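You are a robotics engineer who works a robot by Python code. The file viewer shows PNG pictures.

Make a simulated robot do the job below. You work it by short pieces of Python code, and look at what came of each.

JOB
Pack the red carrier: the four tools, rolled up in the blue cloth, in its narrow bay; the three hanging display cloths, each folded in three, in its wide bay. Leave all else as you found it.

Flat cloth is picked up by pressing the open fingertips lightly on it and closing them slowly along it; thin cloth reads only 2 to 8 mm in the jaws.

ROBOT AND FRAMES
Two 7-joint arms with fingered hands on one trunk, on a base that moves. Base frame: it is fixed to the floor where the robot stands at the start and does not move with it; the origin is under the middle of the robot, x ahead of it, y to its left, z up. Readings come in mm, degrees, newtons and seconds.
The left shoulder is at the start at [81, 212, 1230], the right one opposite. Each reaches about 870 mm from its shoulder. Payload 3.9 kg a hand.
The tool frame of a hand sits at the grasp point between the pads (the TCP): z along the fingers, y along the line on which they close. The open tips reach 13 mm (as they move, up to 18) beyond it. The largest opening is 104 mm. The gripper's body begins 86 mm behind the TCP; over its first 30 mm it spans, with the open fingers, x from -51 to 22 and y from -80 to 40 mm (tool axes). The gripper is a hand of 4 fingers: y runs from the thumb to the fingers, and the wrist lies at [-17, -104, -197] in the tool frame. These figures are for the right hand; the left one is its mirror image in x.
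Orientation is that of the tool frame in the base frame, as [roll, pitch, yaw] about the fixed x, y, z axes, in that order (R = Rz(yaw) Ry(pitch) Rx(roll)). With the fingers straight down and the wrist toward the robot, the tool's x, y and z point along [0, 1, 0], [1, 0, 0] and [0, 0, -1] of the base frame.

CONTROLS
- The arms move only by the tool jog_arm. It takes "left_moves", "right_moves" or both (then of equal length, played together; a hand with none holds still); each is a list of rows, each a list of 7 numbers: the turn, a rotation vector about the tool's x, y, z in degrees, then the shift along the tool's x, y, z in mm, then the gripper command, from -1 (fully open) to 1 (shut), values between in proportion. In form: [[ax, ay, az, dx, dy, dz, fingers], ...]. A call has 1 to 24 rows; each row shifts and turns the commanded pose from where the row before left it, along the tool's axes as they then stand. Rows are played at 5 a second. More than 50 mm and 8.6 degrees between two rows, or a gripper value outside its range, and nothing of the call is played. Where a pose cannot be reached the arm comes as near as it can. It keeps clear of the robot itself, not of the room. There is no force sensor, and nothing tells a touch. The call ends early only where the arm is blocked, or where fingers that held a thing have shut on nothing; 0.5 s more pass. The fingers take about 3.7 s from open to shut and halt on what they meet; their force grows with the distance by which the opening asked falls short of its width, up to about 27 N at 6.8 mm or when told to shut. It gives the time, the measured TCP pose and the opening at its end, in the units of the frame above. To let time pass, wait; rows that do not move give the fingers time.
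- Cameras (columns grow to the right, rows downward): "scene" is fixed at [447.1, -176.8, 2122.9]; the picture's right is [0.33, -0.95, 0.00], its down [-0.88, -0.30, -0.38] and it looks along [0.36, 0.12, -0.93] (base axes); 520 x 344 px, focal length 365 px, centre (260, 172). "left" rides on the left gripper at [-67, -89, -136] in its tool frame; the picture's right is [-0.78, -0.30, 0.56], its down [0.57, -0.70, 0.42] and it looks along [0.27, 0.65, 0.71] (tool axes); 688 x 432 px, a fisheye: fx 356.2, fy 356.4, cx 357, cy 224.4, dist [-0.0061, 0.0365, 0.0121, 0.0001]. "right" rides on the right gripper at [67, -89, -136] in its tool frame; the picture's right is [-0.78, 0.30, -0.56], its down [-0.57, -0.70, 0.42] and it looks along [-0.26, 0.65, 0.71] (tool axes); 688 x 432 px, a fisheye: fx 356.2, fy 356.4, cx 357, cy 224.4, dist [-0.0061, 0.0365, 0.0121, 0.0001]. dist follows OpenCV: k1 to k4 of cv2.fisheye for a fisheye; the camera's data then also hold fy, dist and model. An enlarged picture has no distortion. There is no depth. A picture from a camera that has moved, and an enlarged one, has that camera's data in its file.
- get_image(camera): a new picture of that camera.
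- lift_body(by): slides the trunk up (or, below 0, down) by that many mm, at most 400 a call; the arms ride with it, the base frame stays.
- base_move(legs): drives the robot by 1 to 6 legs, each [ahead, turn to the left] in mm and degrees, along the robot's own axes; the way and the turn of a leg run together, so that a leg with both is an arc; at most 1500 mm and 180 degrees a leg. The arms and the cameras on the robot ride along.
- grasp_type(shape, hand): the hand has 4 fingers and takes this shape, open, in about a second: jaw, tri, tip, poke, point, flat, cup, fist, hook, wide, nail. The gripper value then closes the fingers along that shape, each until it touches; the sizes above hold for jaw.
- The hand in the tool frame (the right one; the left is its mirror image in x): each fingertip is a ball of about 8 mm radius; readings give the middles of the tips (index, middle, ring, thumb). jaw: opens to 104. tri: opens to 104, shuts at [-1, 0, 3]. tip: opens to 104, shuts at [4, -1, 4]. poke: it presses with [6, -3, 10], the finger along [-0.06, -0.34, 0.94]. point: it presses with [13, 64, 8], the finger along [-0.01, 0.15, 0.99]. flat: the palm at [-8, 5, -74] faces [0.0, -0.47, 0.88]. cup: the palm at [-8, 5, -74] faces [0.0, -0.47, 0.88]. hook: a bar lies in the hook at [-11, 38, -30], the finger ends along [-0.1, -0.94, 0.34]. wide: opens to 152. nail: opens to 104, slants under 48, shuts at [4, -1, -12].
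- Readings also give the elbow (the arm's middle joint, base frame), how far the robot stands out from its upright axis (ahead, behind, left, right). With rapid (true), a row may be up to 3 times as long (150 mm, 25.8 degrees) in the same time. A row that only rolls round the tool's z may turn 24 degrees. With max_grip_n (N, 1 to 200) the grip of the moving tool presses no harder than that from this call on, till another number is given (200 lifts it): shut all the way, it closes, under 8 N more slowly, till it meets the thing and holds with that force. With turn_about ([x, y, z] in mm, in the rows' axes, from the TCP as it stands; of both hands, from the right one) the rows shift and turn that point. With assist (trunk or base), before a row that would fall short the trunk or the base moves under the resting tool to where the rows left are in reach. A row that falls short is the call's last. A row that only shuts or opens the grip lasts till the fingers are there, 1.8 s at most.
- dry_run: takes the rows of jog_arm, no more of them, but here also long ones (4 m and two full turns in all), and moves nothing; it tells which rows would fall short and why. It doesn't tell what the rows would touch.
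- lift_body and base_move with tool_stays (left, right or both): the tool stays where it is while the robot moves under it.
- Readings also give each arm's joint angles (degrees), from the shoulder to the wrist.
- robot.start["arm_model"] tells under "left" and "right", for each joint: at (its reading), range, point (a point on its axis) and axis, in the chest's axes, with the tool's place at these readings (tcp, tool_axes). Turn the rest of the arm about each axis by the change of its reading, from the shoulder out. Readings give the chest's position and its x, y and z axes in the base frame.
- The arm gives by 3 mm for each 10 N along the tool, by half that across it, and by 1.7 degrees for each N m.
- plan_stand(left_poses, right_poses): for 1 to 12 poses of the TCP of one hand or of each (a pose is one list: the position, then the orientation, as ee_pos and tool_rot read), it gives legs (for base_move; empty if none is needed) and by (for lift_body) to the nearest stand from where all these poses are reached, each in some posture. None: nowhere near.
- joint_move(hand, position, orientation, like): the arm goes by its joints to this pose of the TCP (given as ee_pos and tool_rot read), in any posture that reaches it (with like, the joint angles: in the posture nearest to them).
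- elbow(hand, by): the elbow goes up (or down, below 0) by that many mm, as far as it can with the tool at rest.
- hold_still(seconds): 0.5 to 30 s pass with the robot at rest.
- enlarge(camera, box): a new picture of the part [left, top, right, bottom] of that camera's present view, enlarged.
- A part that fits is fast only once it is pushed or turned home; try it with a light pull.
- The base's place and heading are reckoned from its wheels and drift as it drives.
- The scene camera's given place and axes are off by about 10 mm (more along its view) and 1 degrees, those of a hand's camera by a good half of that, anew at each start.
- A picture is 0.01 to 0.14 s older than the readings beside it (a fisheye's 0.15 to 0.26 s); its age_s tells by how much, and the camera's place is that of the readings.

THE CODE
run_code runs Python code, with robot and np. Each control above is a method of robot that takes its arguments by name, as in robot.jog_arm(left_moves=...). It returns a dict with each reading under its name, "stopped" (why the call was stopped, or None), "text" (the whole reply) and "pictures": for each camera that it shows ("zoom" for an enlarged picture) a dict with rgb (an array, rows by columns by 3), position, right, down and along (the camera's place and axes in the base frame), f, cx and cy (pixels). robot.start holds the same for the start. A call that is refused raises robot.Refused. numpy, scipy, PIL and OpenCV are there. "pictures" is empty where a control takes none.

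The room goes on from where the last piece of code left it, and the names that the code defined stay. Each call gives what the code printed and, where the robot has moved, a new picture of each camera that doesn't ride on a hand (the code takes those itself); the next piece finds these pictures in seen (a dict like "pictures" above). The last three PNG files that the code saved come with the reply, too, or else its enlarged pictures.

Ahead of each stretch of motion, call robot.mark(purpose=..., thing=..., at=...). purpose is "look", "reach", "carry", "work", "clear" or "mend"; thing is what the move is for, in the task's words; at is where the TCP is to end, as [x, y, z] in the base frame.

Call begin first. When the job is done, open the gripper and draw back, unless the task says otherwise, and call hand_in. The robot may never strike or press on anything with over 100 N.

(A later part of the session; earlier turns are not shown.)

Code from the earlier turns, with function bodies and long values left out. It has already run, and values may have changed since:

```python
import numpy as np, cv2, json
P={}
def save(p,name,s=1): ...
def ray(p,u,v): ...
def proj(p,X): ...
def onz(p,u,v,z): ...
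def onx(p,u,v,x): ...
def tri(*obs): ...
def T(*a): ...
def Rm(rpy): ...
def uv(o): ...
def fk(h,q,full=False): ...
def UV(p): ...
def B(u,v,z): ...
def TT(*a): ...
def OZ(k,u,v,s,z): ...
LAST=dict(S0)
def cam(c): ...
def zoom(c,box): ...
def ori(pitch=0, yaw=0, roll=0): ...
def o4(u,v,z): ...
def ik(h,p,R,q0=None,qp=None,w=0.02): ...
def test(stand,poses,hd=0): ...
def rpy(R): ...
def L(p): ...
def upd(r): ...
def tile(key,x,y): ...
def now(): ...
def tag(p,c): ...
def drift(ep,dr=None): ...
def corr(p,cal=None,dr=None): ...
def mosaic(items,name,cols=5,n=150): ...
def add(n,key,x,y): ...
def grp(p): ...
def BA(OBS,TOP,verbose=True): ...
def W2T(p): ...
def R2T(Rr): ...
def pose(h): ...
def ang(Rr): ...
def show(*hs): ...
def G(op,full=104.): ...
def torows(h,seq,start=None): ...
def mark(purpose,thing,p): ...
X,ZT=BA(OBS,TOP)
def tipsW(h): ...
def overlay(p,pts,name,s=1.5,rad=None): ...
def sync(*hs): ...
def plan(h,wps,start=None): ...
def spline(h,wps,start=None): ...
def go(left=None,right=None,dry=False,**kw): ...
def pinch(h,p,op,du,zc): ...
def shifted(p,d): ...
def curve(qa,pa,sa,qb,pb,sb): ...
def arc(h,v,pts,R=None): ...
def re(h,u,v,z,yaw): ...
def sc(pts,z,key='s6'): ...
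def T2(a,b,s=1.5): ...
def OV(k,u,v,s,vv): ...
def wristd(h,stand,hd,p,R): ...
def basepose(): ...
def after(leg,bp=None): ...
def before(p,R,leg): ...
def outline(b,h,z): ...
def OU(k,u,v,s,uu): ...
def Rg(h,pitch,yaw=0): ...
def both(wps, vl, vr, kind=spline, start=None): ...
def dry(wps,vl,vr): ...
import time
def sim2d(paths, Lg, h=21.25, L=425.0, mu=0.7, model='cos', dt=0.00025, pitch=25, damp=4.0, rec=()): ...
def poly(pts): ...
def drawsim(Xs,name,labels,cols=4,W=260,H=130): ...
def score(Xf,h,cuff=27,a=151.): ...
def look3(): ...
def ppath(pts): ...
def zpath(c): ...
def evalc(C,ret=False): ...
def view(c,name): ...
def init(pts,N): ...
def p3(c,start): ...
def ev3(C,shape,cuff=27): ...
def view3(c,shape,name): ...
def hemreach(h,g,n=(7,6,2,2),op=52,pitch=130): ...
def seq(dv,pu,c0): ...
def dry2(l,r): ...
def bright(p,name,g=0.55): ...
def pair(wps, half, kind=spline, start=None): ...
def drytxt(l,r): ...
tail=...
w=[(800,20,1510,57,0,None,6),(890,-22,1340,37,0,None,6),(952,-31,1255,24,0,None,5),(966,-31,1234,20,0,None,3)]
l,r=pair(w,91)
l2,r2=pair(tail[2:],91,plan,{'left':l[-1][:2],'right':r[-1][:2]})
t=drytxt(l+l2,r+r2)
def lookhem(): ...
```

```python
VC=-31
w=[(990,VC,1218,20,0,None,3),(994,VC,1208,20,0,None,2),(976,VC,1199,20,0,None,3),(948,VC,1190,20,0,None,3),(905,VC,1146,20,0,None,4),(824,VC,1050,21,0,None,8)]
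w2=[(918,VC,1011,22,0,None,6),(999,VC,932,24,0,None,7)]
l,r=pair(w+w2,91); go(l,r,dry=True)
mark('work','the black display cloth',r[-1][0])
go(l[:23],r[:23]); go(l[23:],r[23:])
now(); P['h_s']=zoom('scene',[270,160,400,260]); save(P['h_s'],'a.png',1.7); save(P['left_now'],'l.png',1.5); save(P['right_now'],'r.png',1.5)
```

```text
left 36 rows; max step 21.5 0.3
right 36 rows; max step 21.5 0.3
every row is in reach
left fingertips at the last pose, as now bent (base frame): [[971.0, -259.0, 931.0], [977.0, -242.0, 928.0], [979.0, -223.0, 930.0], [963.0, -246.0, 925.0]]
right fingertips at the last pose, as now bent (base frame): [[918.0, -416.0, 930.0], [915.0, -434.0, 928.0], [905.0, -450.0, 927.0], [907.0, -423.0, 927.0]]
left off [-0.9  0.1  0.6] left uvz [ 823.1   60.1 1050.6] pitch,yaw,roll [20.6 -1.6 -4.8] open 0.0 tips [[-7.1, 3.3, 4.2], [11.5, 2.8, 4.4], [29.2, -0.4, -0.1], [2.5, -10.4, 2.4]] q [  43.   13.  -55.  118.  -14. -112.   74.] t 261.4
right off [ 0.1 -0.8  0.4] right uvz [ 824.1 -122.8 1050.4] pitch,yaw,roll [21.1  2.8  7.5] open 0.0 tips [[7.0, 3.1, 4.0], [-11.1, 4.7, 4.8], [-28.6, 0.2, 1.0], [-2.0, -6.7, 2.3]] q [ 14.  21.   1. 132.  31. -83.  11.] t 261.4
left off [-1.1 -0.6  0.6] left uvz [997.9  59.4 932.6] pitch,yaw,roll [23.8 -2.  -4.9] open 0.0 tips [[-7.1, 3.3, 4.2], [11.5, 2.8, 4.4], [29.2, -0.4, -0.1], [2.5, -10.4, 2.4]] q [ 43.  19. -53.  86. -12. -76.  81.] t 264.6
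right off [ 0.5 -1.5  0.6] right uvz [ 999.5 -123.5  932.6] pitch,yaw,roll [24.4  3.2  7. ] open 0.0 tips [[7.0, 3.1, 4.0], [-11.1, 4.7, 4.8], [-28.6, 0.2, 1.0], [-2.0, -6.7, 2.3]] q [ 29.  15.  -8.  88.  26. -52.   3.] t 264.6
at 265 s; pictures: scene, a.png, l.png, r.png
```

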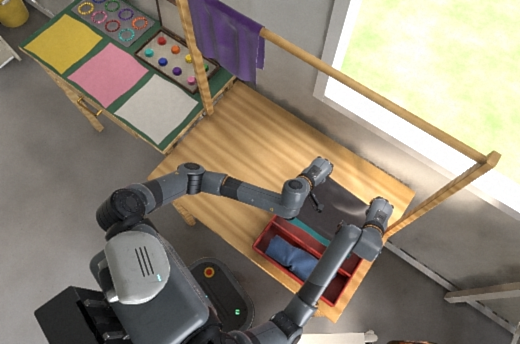

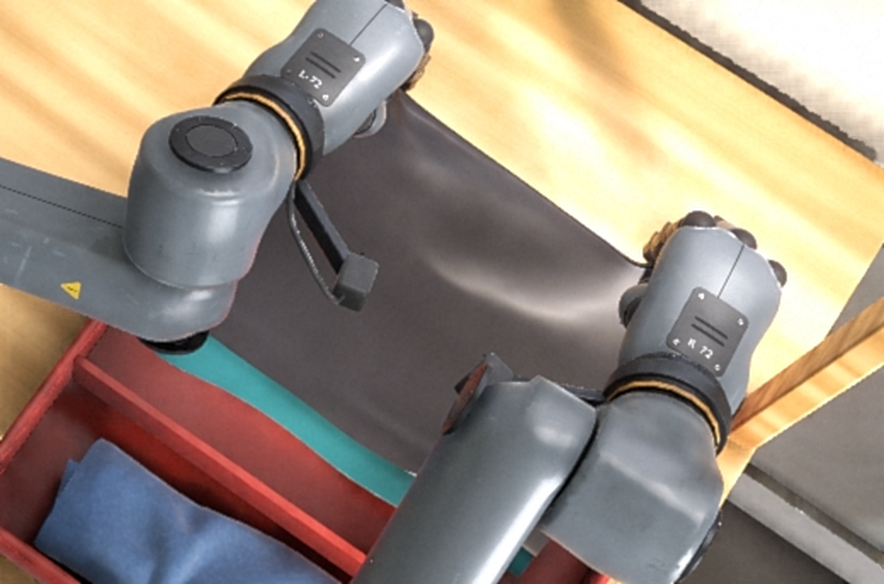

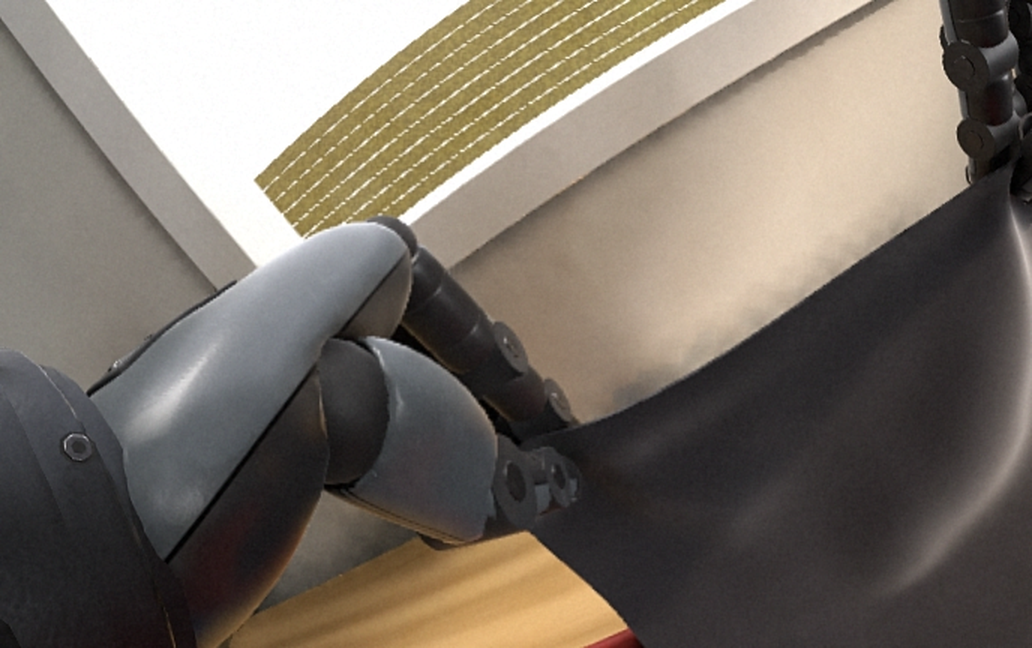

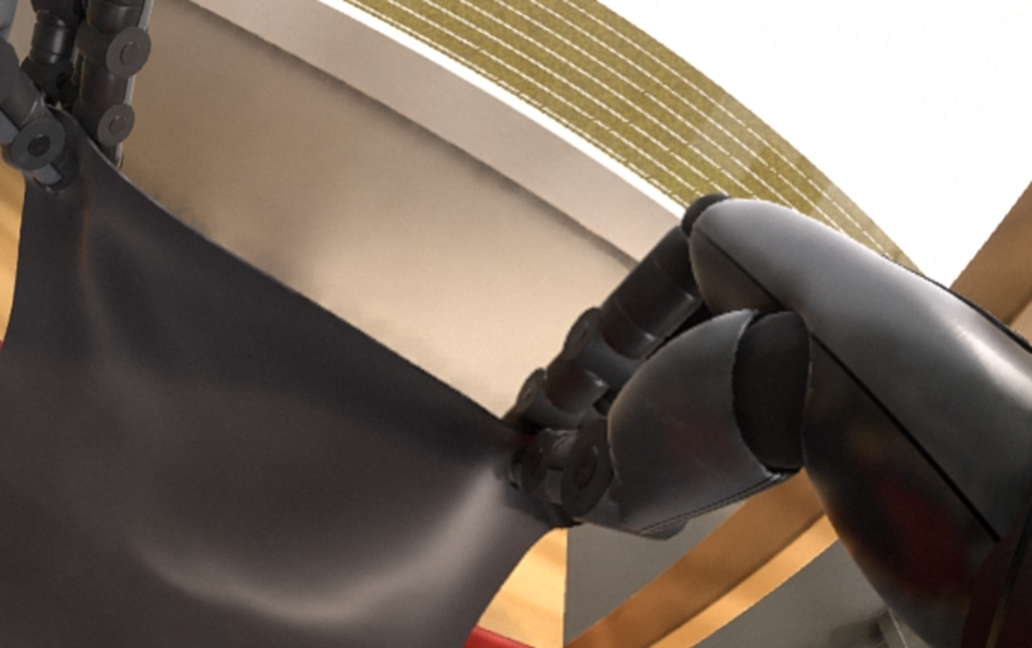

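```python
now(); P['h_s']=zoom('scene',[270,160,400,260]); P['h_s2']=zoom('scene',[285,200,365,262]); bright(P['h_s2'],'a.png',0.7)
P['h_r']=zoom('right',[0,200,330,432]); P['h_l']=zoom('left',[358,200,688,432]); bright(P['h_r'],'r.png'); bright(P['h_l'],'l.png')
for z in (776,790): print(z,'fold',[list(OZ('h_s',a,b,1.7,z)) for a,b in [(211,336),(300,400),(413,475)]],'teal',[list(OZ('h_s',a,b,1.7,z)) for a,b in [(165,355),(300,442),(395,506)]])
print(TT(('h_s',555,318,1.7),('right_now',330,612,1.5)),TT(('h_s',445,268,1.7),('right_now',160,565,1.5)))
```

```text
776 fold [[np.float64(844.2), np.float64(75.8), np.float64(776.0)], [np.float64(843.6), np.float64(6.1), np.float64(776.0)], [np.float64(846.3), np.float64(-77.9), np.float64(776.0)]] teal [[np.float64(816.0), np.float64(92.5), np.float64(776.0)], [np.float64(821.1), np.float64(-9.0), np.float64(776.0)], [np.float64(823.1), np.float64(-79.4), np.float64(776.0)]]
790 fold [[np.float64(840.4), np.float64(74.7), np.float64(790.0)], [np.float64(839.9), np.float64(5.8), np.float64(790.0)], [np.float64(842.5), np.float64(-77.5), np.float64(790.0)]] teal [[np.float64(812.6), np.float64(91.2), np.float64(790.0)], [np.float64(817.6), np.float64(-9.2), np.float64(790.0)], [np.float64(819.5), np.float64(-78.9), np.float64(790.0)]]
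(array([964.8, -93. , 837.6]), [0.6, 0.6]) (array([966. , -21.2, 796.4]), [0.1, 0.1])
at 265 s; pictures: a.png, r.png, l.png
```

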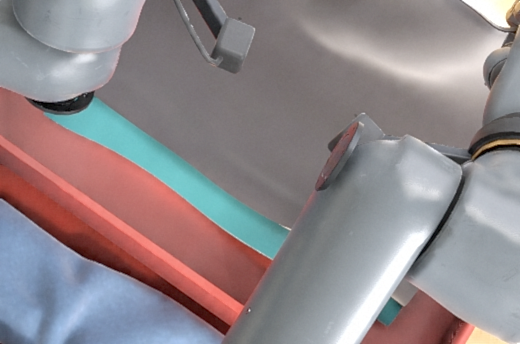

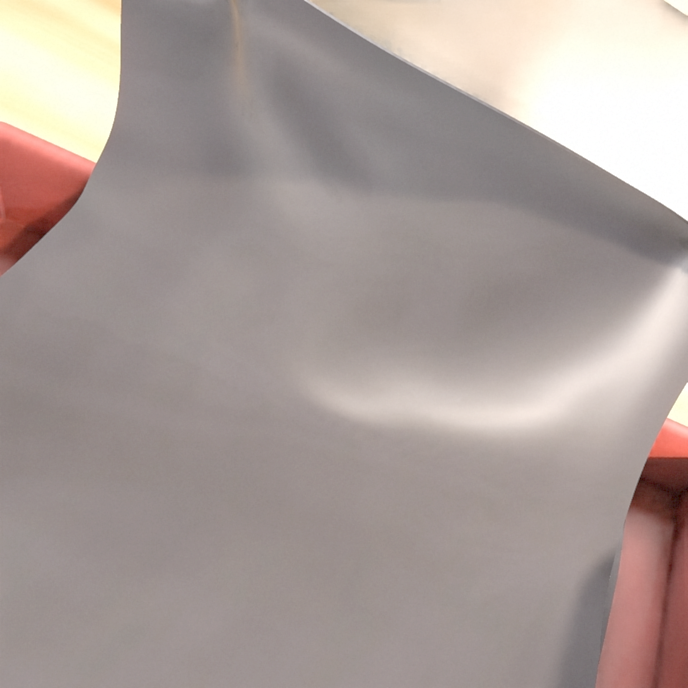

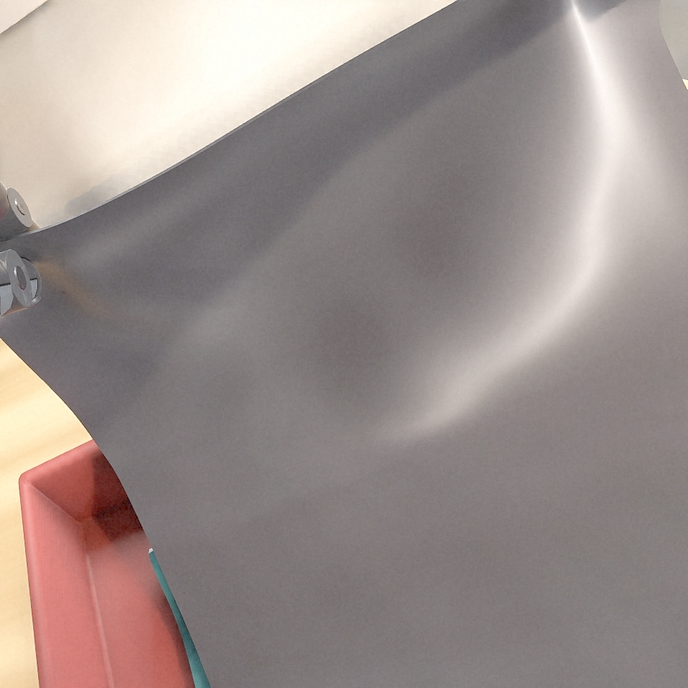

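```python
for vv in (86,94): print(vv,[tuple(OV('h_r',a,b,1,vv)[[0,2]].round().tolist()) for a,b in [(121,0),(119,95),(97,165),(75,207),(0,277)]])
for vv in (82,90): print(vv,[tuple(OV('h_l',a,b,1,vv)[[0,2]].round().tolist()) for a,b in [(0,338),(50,390),(95,445),(130,500),(160,565),(210,688)]])
for vv in (-152,-160): print(vv,[tuple(OV('h_r',a,b,1,vv)[[0,2]].round().tolist()) for a,b in [(688,380),(660,430),(637,480),(622,535),(612,600),(597,688)]])
print('teal corner in left cam',OZ('h_l',151,548,1,778),'carrier',OZ('h_l',21,474,1,814))
P['e_r']=zoom('right',[270,340,362,432]); bright(P['e_r'],'r.png'); P['e_s']=zoom('scene',[325,232,365,266]); bright(P['e_s'],'a.png',0.7)
P['e_l']=zoom('left',[380,340,472,432]); bright(P['e_l'],'l.png')
```

```text
86 [(994.0, 902.0), (993.0, 865.0), (986.0, 836.0), (979.0, 820.0), (960.0, 801.0)]
94 [(1001.0, 896.0), (999.0, 858.0), (992.0, 827.0), (985.0, 810.0), (964.0, 790.0)]
82 [(991.0, 902.0), (989.0, 865.0), (983.0, 828.0), (970.0, 803.0), (951.0, 788.0), (919.0, 774.0)]
90 [(1005.0, 888.0), (1003.0, 847.0), (996.0, 807.0), (982.0, 779.0), (961.0, 763.0), (925.0, 746.0)]
-152 [(1000.0, 851.0), (987.0, 828.0), (972.0, 813.0), (953.0, 810.0), (932.0, 815.0), (910.0, 819.0)]
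-160 [(1014.0, 833.0), (1000.0, 808.0), (984.0, 790.0), (962.0, 787.0), (939.0, 793.0), (915.0, 798.0)]
teal corner in left cam [961.9  87.  778. ] carrier [993.7 128.7 814. ]
at 265 s; pictures: r.png, a.png, l.png
```

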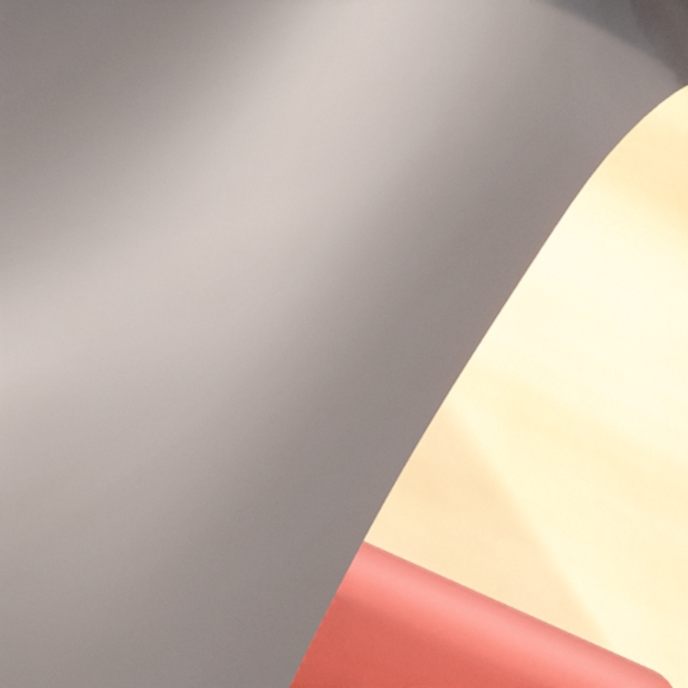

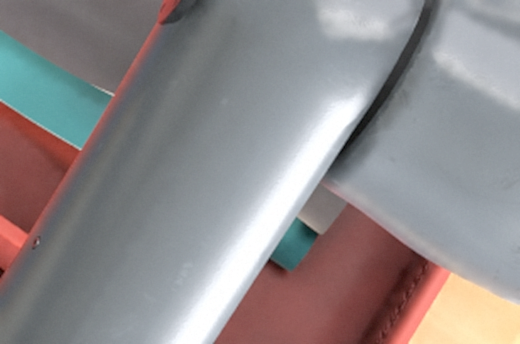

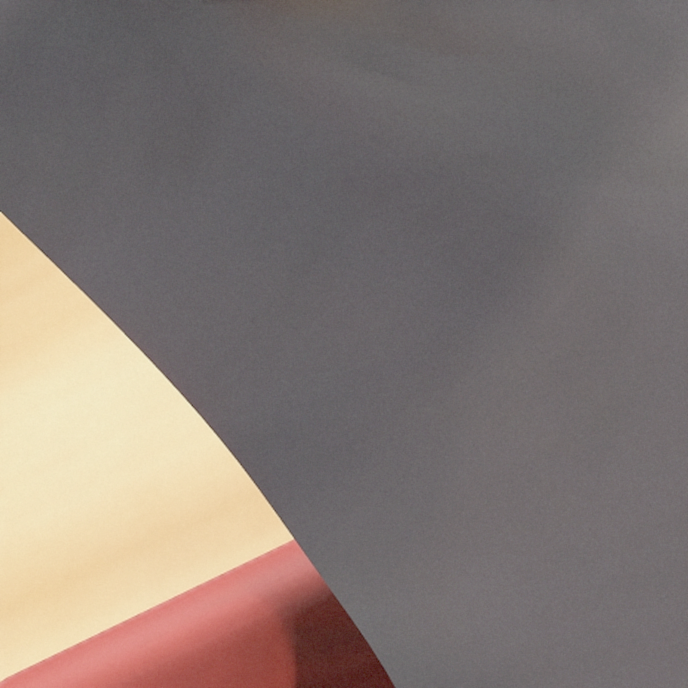

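```python
w=[(1001,VC,906,25,0,None,3),(931,VC,840,26,0,None,6),(874,VC,816,27,0,None,5)]
l,r=pair(w,91)
mark('work','the black display cloth',r[-1][0])
go(l,r)
def look4():
    now(); save(P['left_now'],'l.png',1.5); save(P['right_now'],'r.png',1.5); P['h_s']=zoom('scene',[270,160,400,280]); save(P['h_s'],'a.png',2)
look4()
```

```text
left off [-1.  -0.7  0.3] left uvz [873.   59.3 816.3] pitch,yaw,roll [26.8 -2.  -4.6] open 0.0 tips [[-7.1, 3.3, 4.2], [11.5, 2.8, 4.4], [29.2, -0.4, -0.1], [2.5, -10.4, 2.4]] q [ 28.  18. -67.  90. -32. -79.  96.] t 268.3
right off [-0.1 -0.9  0.3] right uvz [ 873.9 -122.9  816.3] pitch,yaw,roll [27.2  3.3  7. ] open 0.0 tips [[7.0, 3.1, 4.0], [-11.1, 4.7, 4.8], [-28.6, 0.2, 1.0], [-2.0, -6.7, 2.3]] q [  0.  15. -10. 104.  27. -38.  -5.] t 268.3
at 268 s; pictures: scene, l.png, r.png, a.png
```

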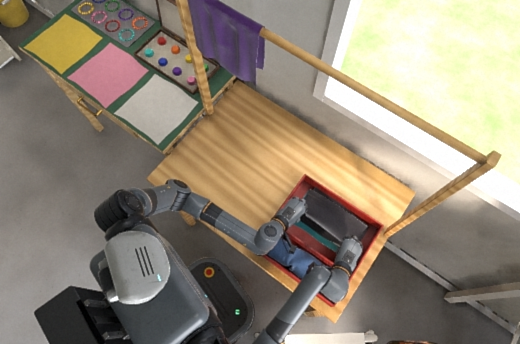

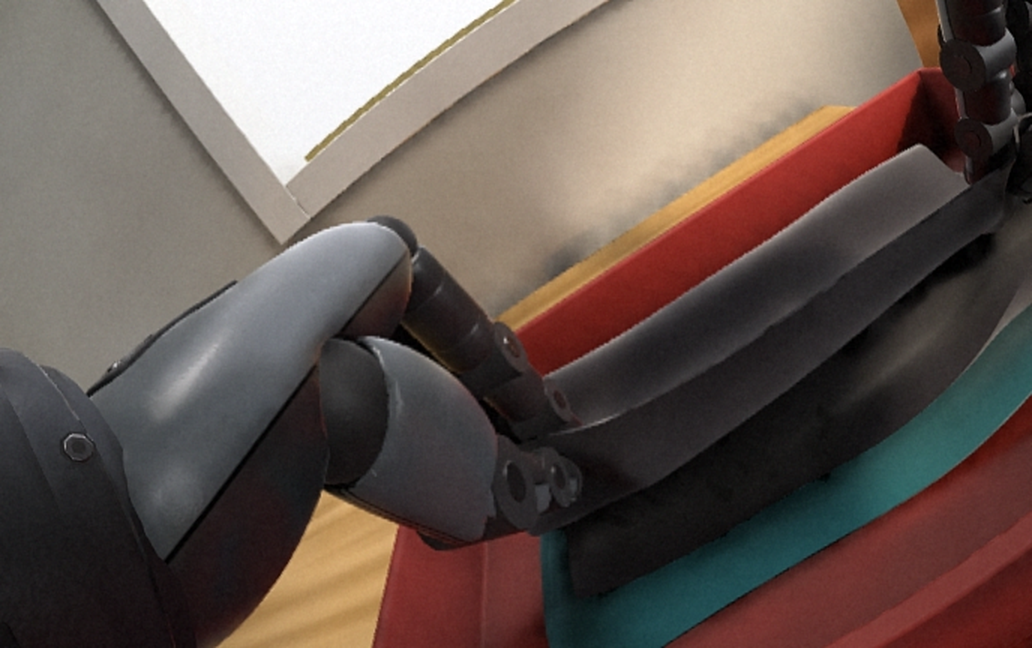

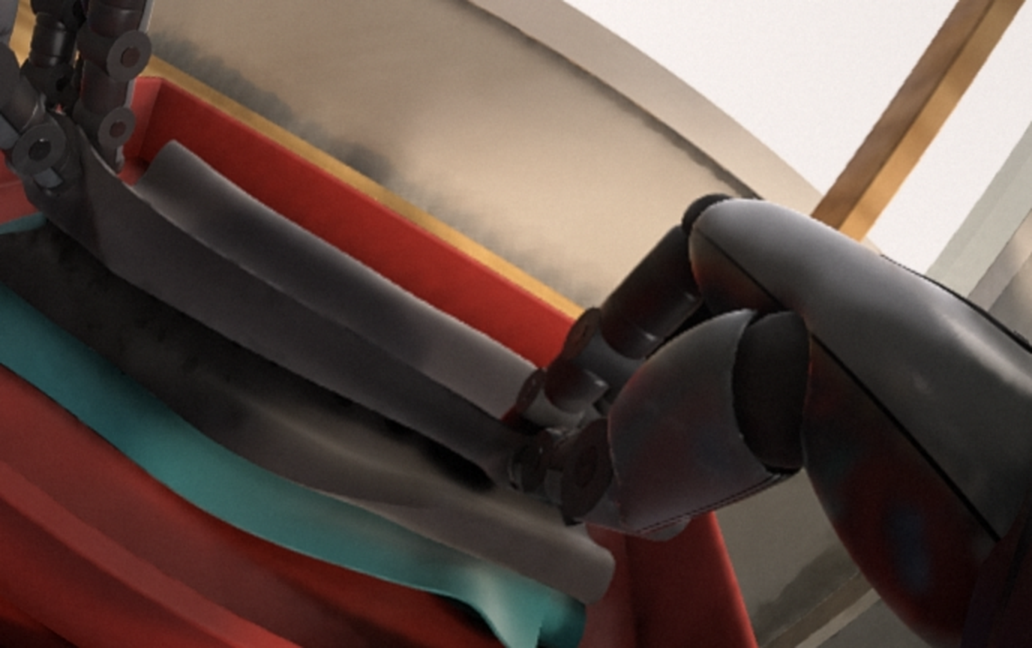

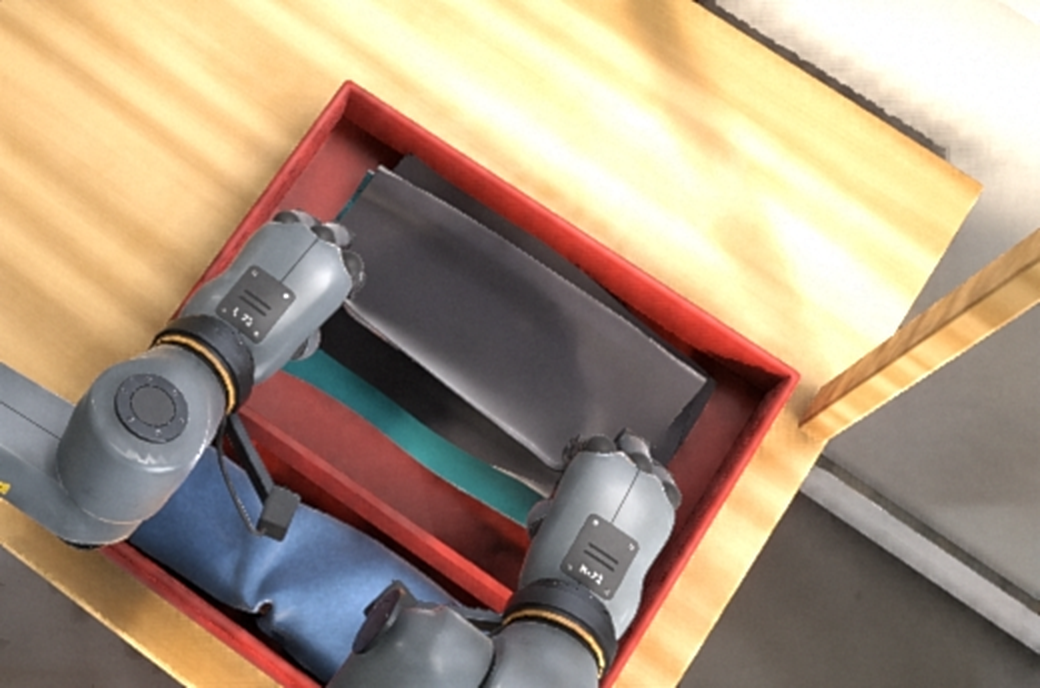

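```python
print(TT(('h_s',378,167,2),('right_now',174,140,1.5)),TT(('h_s',706,377,2),('left_now',920,144,1.5)))
print('far fold',[list(OZ('h_s',a,b,2,792)) for a,b in [(378,167),(560,272),(706,377)]],'hem',[list(OZ('h_s',a,b,2,771)) for a,b in [(410,156),(590,277),(716,380)]])
print('near fold',[list(OZ('h_s',a,b,2,779)) for a,b in [(322,350),(420,425),(492,466),(545,498)]],OZ('left_now',575,597,1.5,778),OZ('right_now',597,603,1.5,783))
P['h_s3']=zoom('scene',[295,170,385,250]); bright(P['h_s3'],'a.png',0.6); bright(zoom('right',[0,50,200,250]),'r.png'); bright(zoom('left',[500,50,688,250]),'l.png')
```

```text
(array([964. ,  91.6, 799.7]), [1.0, 1.0]) (array([ 970.2, -162.7,  788.3]), [6.7, 6.7])
far fold [[np.float64(966.2), np.float64(93.0), np.float64(792.0)], [np.float64(977.0), np.float64(-44.1), np.float64(792.0)], [np.float64(973.5), np.float64(-157.3), np.float64(792.0)]] hem [[np.float64(993.6), np.float64(81.9), np.float64(771.0)], [np.float64(993.9), np.float64(-62.3), np.float64(771.0)], [np.float64(983.4), np.float64(-165.6), np.float64(771.0)]]
near fold [[np.float64(843.1), np.float64(52.8), np.float64(779.0)], [np.float64(840.1), np.float64(-26.2), np.float64(779.0)], [np.float64(845.5), np.float64(-78.0), np.float64(779.0)], [np.float64(848.5), np.float64(-116.3), np.float64(779.0)]] [840.9  73.6 778. ] [ 847.5 -165.7  783. ]
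at 268 s; pictures: a.png, r.png, l.png
```

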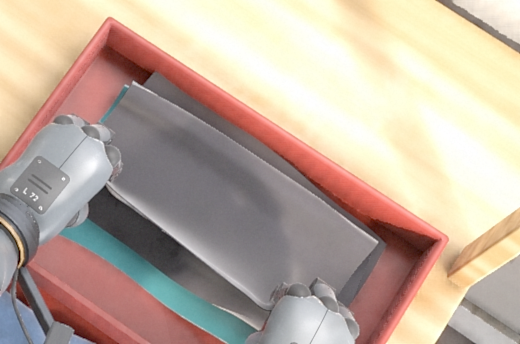

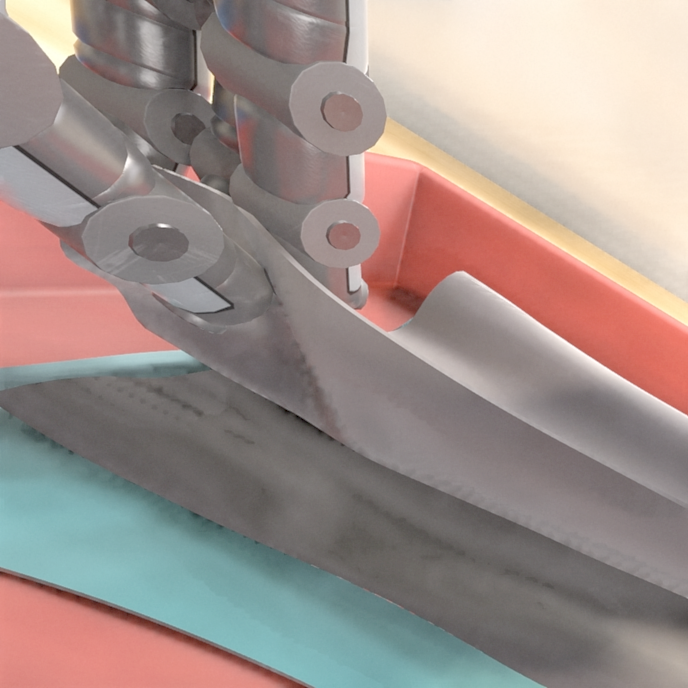

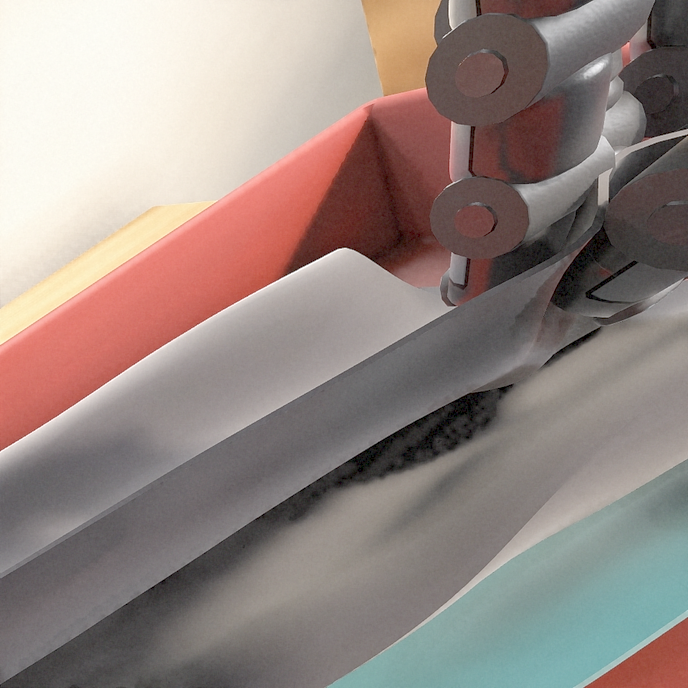

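```python
w=[(871,VC,815,26,0,G(16),3),(849,VC,825,26,0,None,3),(829,VC,853,28,0,G(30),2),(818,VC+8,900,34,0,G(52),2)]
l,r=pair(w,91)
mark('clear','the black display cloth',r[-1][0])
go(l,r)
look4()
```

```text
left off [-1.2 -0.1  1. ] left uvz [816.8  67.9 901. ] pitch,yaw,roll [33.7 -2.9 -4.3] open 50.7 tips [[-9.5, 32.6, 3.9], [10.3, 33.5, 4.3], [31.5, 34.4, -0.4], [0.2, -35.2, 2.9]] q [ 26.  20. -70. 107. -40. -91.  90.] t 270.8
right off [-1.  -1.   0.7] right uvz [ 817.  -115.   900.7] pitch,yaw,roll [34.3  4.3  6.3] open 50.7 tips [[9.9, 32.9, 3.3], [-11.5, 34.2, 4.4], [-31.9, 34.1, 0.3], [-0.8, -33.4, 3.2]] q [-11.  17.  -8. 125.  28. -40.  -4.] t 270.8
at 271 s; pictures: scene, l.png, r.png, a.png
```

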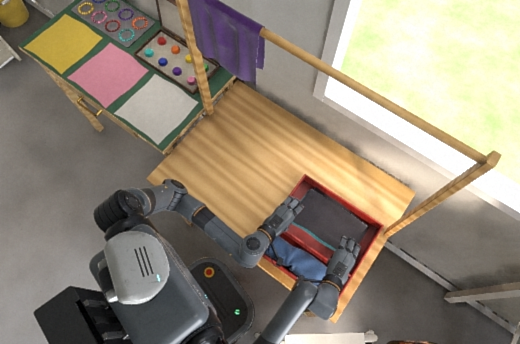

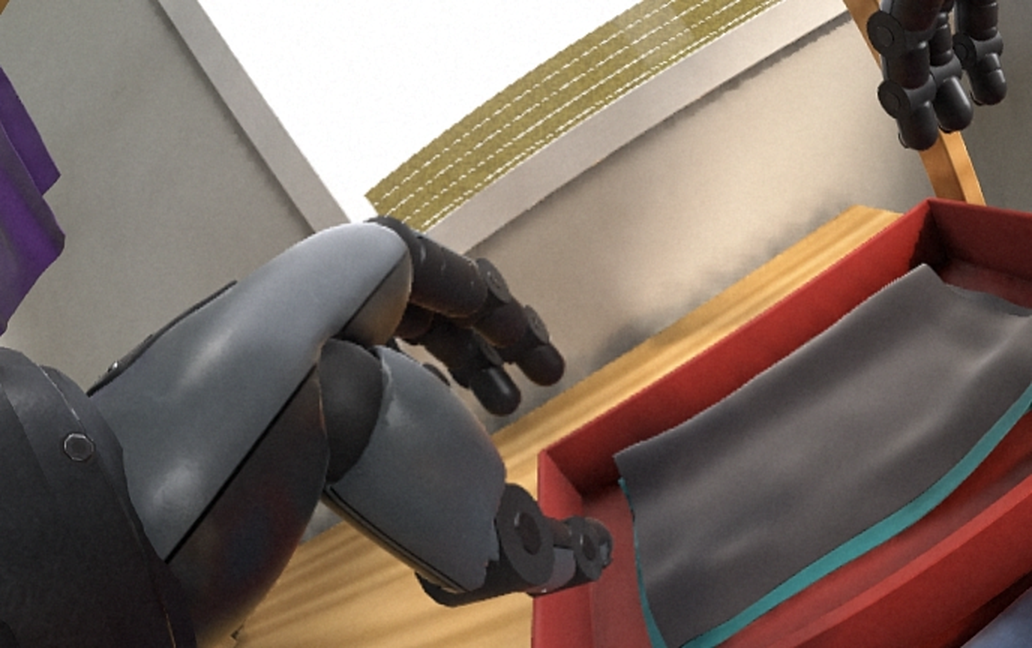

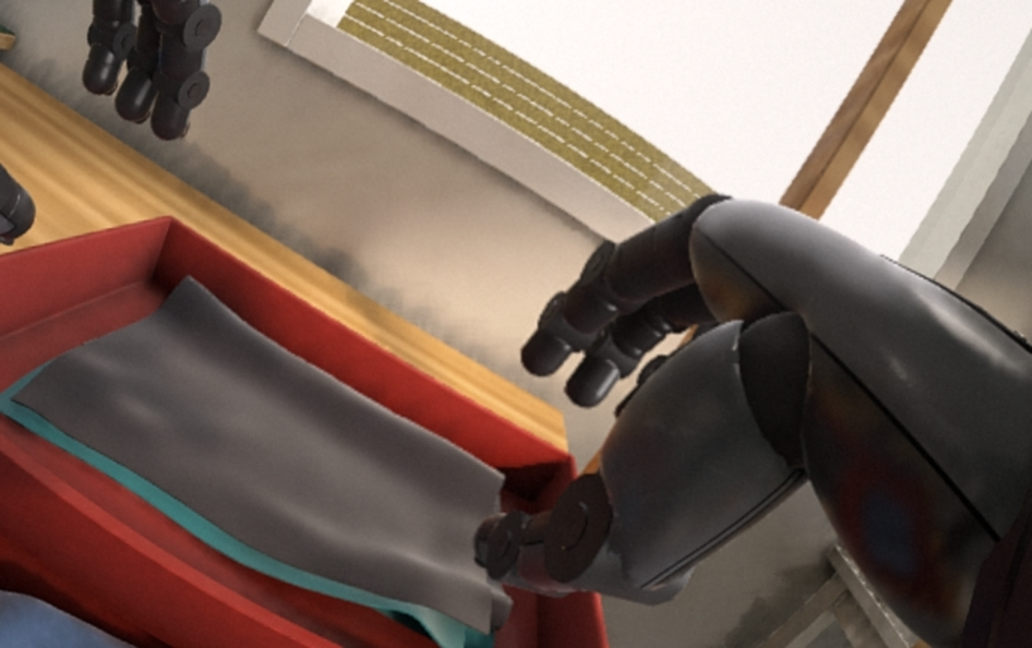

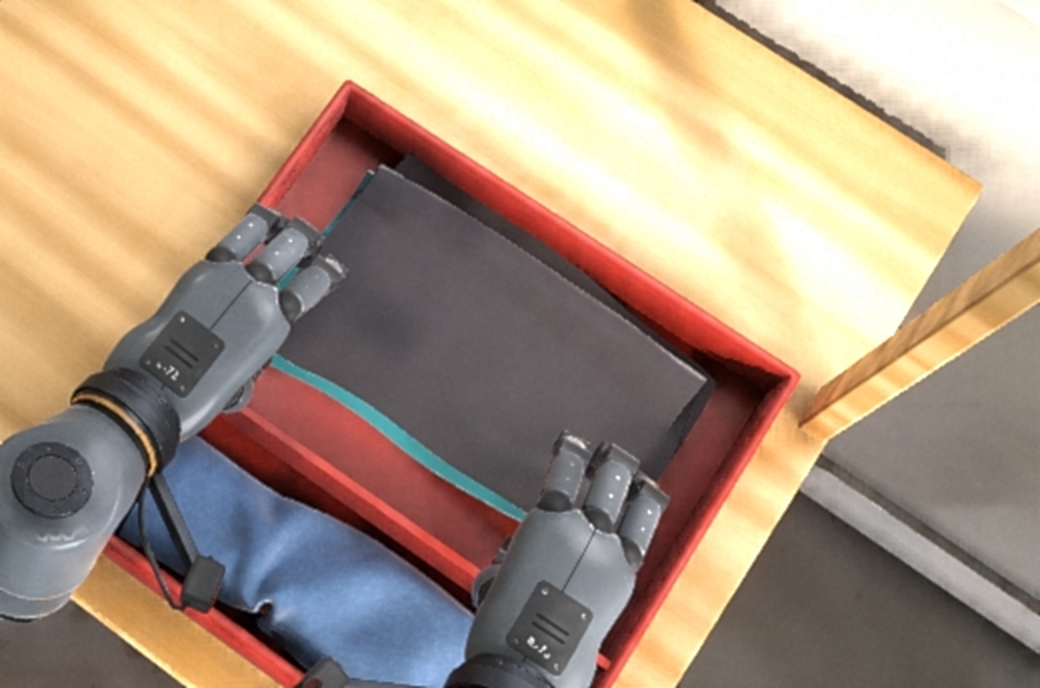

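```python
leg=(0,20)
DEL={'left':-5,'right':10}
pc,_=before((810,350,1020),ori(64),leg); print(pc)
l,r=pair([(pc[0],pc[1],1020,64,-12,None,8)],92)
t=drytxt(l,r); print(t)
if t=='every row is in reach':
    mark('reach','the purple display cloth',r[-1][0]); go(l,r)
    P['blk_s']=zoom('scene',[285,170,395,280])
    rb=upd(robot.base_move(legs=[list(leg)])); sync(); show(); print(basepose())
    now(); save(P['left_now'],'l.png',1.5); save(P['right_now'],'r.png',1.5); save(zoom('scene',[170,0,290,100]),'a.png',2)
```

```text
[ 824.07586143  178.81892162 1020.        ]
every row is in reach
left off [-1.4  0.2 -0.1] left uvz [ 841.8  269.  1019.9] pitch,yaw,roll [ 64.1 -16.7  -2.3] open 51.4 tips [[-10.6, 33.8, 3.7], [10.3, 33.5, 4.3], [31.5, 34.4, -0.4], [0.2, -35.2, 2.9]] q [ 13.  78. -62. 134. -67. -72. 122.] t 274.3
right off [0.6 0.1 0.9] right uvz [ 805.6   89.  1020.9] pitch,yaw,roll [64.5 -3.2  4.4] open 51.1 tips [[9.9, 32.9, 3.3], [-11.5, 34.2, 4.4], [-31.9, 34.1, 0.3], [0.1, -35.0, 2.8]] q [-14.  12. -39. 120. -92. -25.  92.] t 274.3
left uvz [ 796.5  438.1 1019.4] pitch,yaw,roll [64.1  3.2 -2.2] open 51.4 tips [[-10.6, 33.8, 3.7], [10.3, 33.5, 4.3], [31.5, 34.4, -0.4], [0.2, -35.2, 2.9]] q [ 13.  77. -62. 134. -67. -72. 122.] t 276.0
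right uvz [ 823.1  256.3 1020. ] pitch,yaw,roll [64.5 16.5  4.3] open 51.1 tips [[9.9, 32.9, 3.3], [-11.5, 34.2, 4.4], [-31.9, 34.1, 0.3], [0.1, -35.0, 2.8]] q [-14.  13. -39. 120. -92. -25.  92.] t 276.0
(array([328.87496385, 223.91181697]), np.float64(4.875375126231168))
at 276 s; pictures: scene, l.png, r.png, a.png
```

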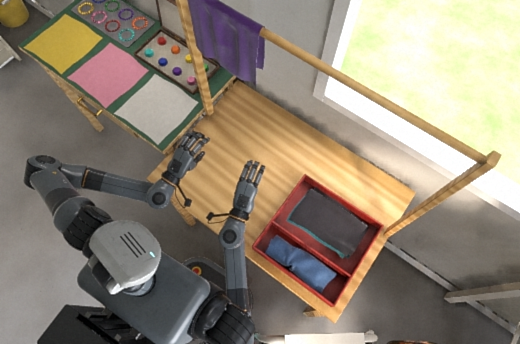

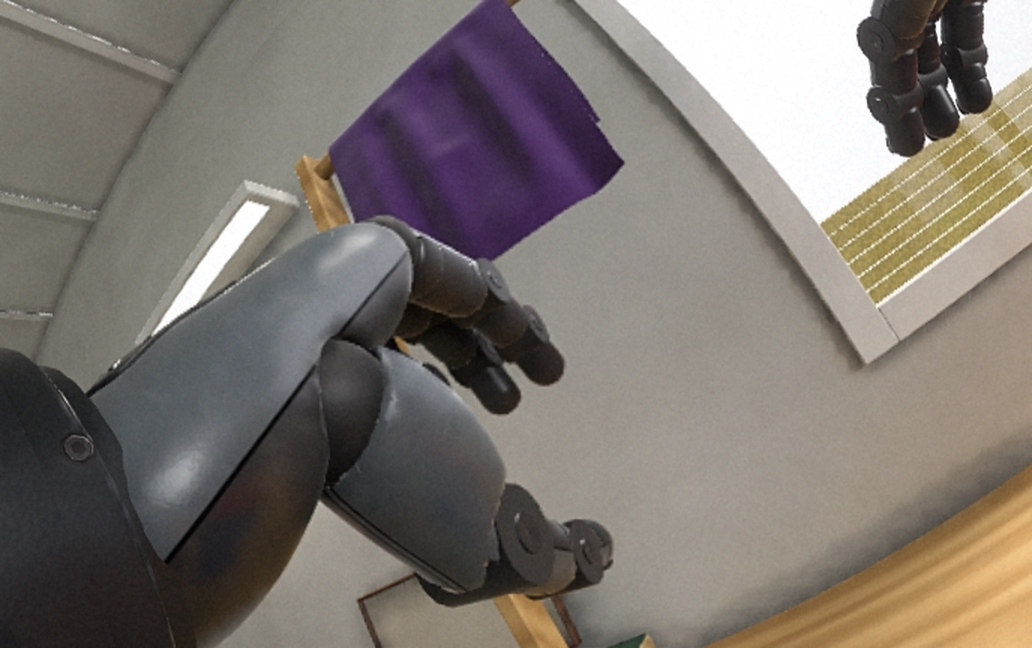

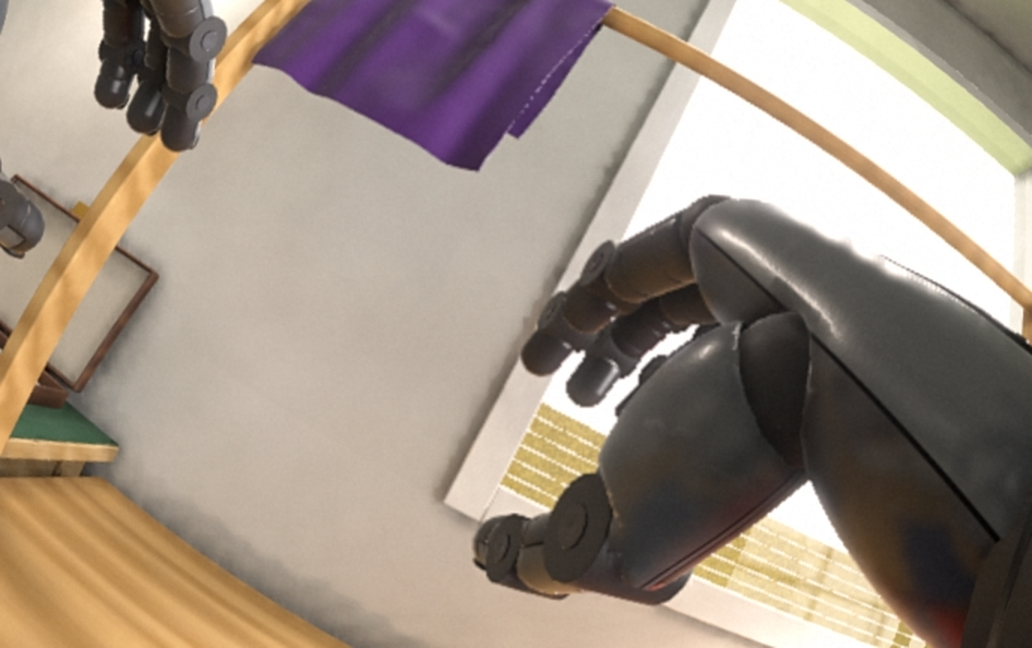

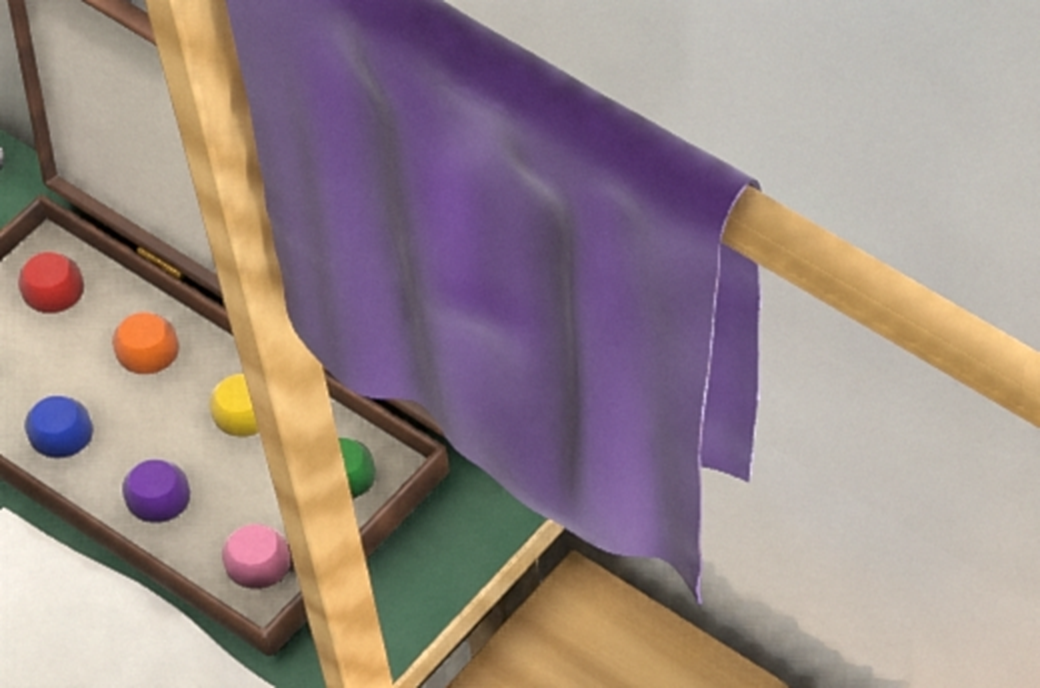

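```python
P['p_s']=zoom('scene',[170,0,290,100]); P['p_r']=zoom('right',[150,0,370,140]); P['p_l']=zoom('left',[290,40,440,190])
bright(P['p_r'],'r.png',0.8); bright(P['p_l'],'l.png',0.8); save(P['blk_s'],'a.png',2)
print(UV(np.array(LAST['left_elbow'])))
```

```text
[ 417.07183745  731.73157811 1112.        ]
at 276 s; pictures: r.png, l.png, a.png
```

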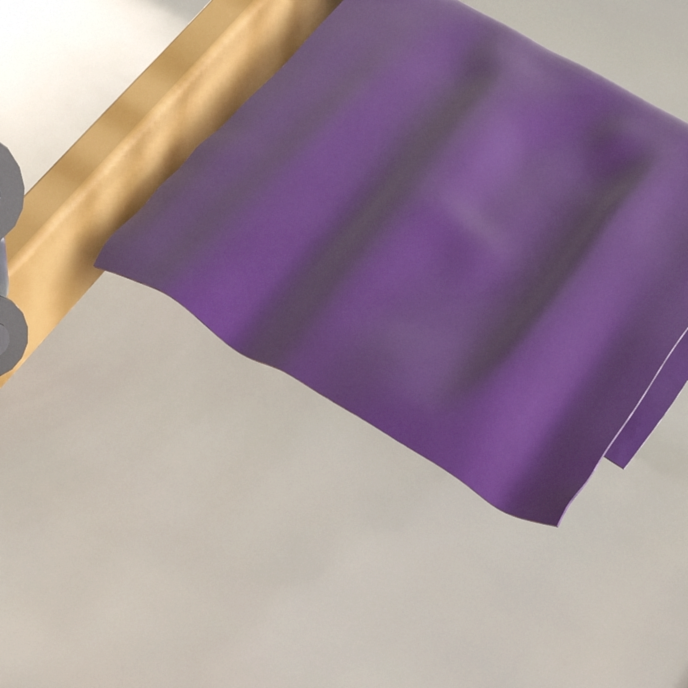

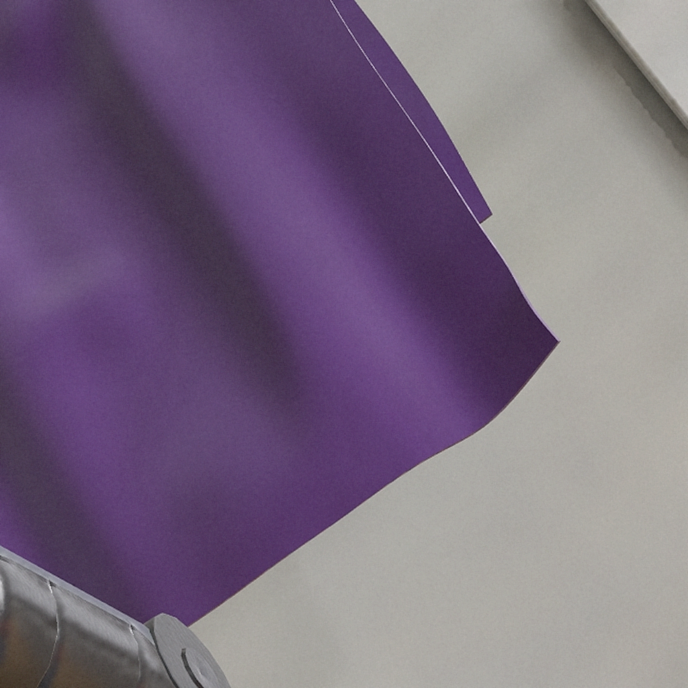

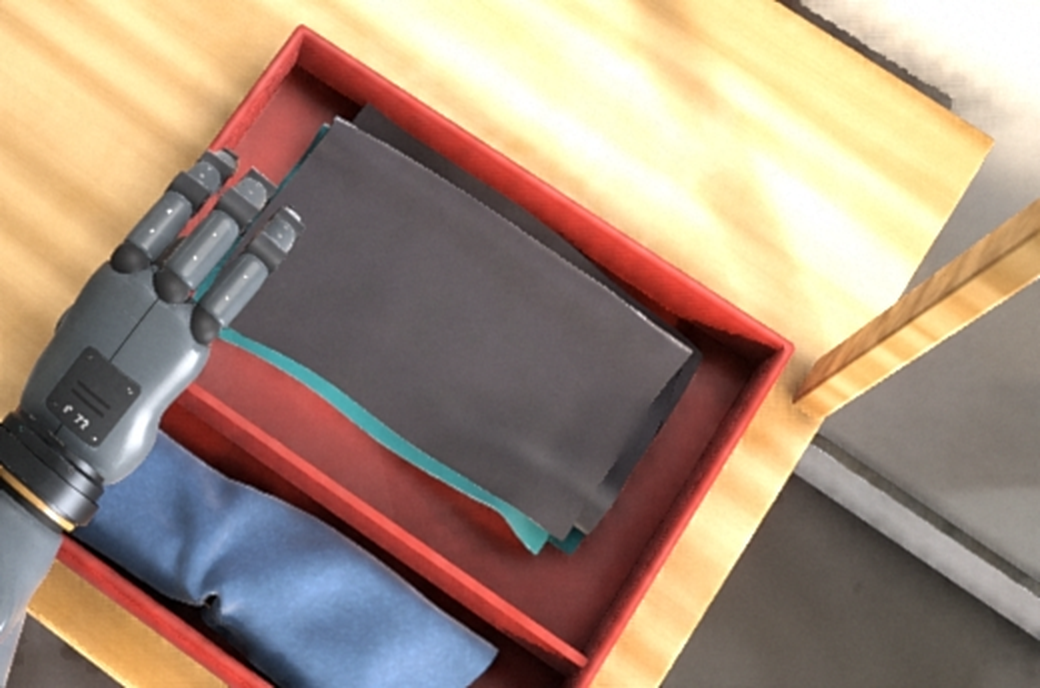

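```python
c=[('p_s',701,604,2),('p_r',558,527,1),('p_l',559,342,1)]
print(TT(*c),TT(c[0],c[1]),TT(c[0],c[2]),TT(c[1],c[2]),UV(X['purFR']))
print('left corner',TT(('p_s',291,322,2),('p_r',95,266,1)),[OU('p_r',95,266,1,uu) for uu in(995,1005)])
print('scene hem',[tuple(OZ('p_s',a,b,2,1182)[:2].round().tolist()) for a,b in [(291,322),(325,365),(362,396),(410,401),(450,445),(540,512),(610,553),(660,558),(685,578),(701,604)]])
print('right hem',[tuple(OZ('p_r',a,b,1,1182)[:2].round().tolist()) for a,b in [(95,266),(165,294),(240,352),(285,371),(440,467),(500,508),(558,527)]])
print('left hem',[tuple(OZ('p_l',a,b,1,1182)[:2].round().tolist()) for a,b in [(190,625),(410,467),(490,423),(559,342)]])
for uu in (995,1010,1025): print(uu,'post R',OU('p_r',210,0,1,uu),OU('p_r',130,150,1,uu),OU('p_r',40,340,1,uu),'S',OU('p_s',235,340,2,uu),OU('p_s',290,375,2,uu),OU('p_s',370,590,2,uu))
print('post foot',[OZ('scene_now',a,b,1,759) for a,b in [(208.5,115.5),(214.5,111)]])
P['pf']=zoom('scene',[195,85,245,125]); save(P['pf'],'a.png',1.5)
```

```text
(array([ 999.9,  366.1, 1182.2]), [5.9, 6.0, 4.6]) (array([ 997.9,  365.4, 1186.1]), [5.0, 5.0]) (array([1000.7,  369.5, 1178.9]), [3.8, 3.8]) (array([1015.2,  365.1, 1188.8]), [4.1, 4.1]) [ 998.18650463  372.35476873 1185.12126433]
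left corner (array([1004. ,  604.7, 1199. ]), [6.0, 6.0]) [array([ 995. ,  588.3, 1191. ]), array([1005. ,  597.5, 1196.6])]
scene hem [(1010.0, 621.0), (1000.0, 592.0), (997.0, 567.0), (1008.0, 547.0), (999.0, 517.0), (995.0, 460.0), (996.0, 421.0), (1008.0, 402.0), (1006.0, 386.0), (999.0, 372.0)]
right hem [(979.0, 573.0), (973.0, 539.0), (986.0, 510.0), (983.0, 488.0), (995.0, 417.0), (1003.0, 388.0), (994.0, 359.0)]
left hem [(1007.0, 498.0), (1015.0, 418.0), (1024.0, 394.0), (1010.0, 366.0)]
995 post R [ 995.   629.9 1343.7] [ 995.   610.6 1250.3] [ 995.   585.5 1148.7] S [ 995.   647.2 1165.1] [ 995.   612.9 1165. ] [ 995.   590.5 1012. ]
1010 post R [1010.   645.5 1358.8] [1010.   625.4 1261.2] [1010.   599.2 1155.2] S [1010.   667.1 1137.1] [1010.   631.7 1136.9] [1010.   608.7  979.4]
1025 post R [1025.   661.1 1373.9] [1025.   640.1 1272.2] [1025.   612.8 1161.7] S [1025.   686.9 1109. ] [1025.   650.6 1108.9] [1025.   626.9  946.9]
post foot [array([995.1, 632.9, 759. ]), array([1027.8,  626.4,  759. ])]
at 276 s; pictures: a.png
```

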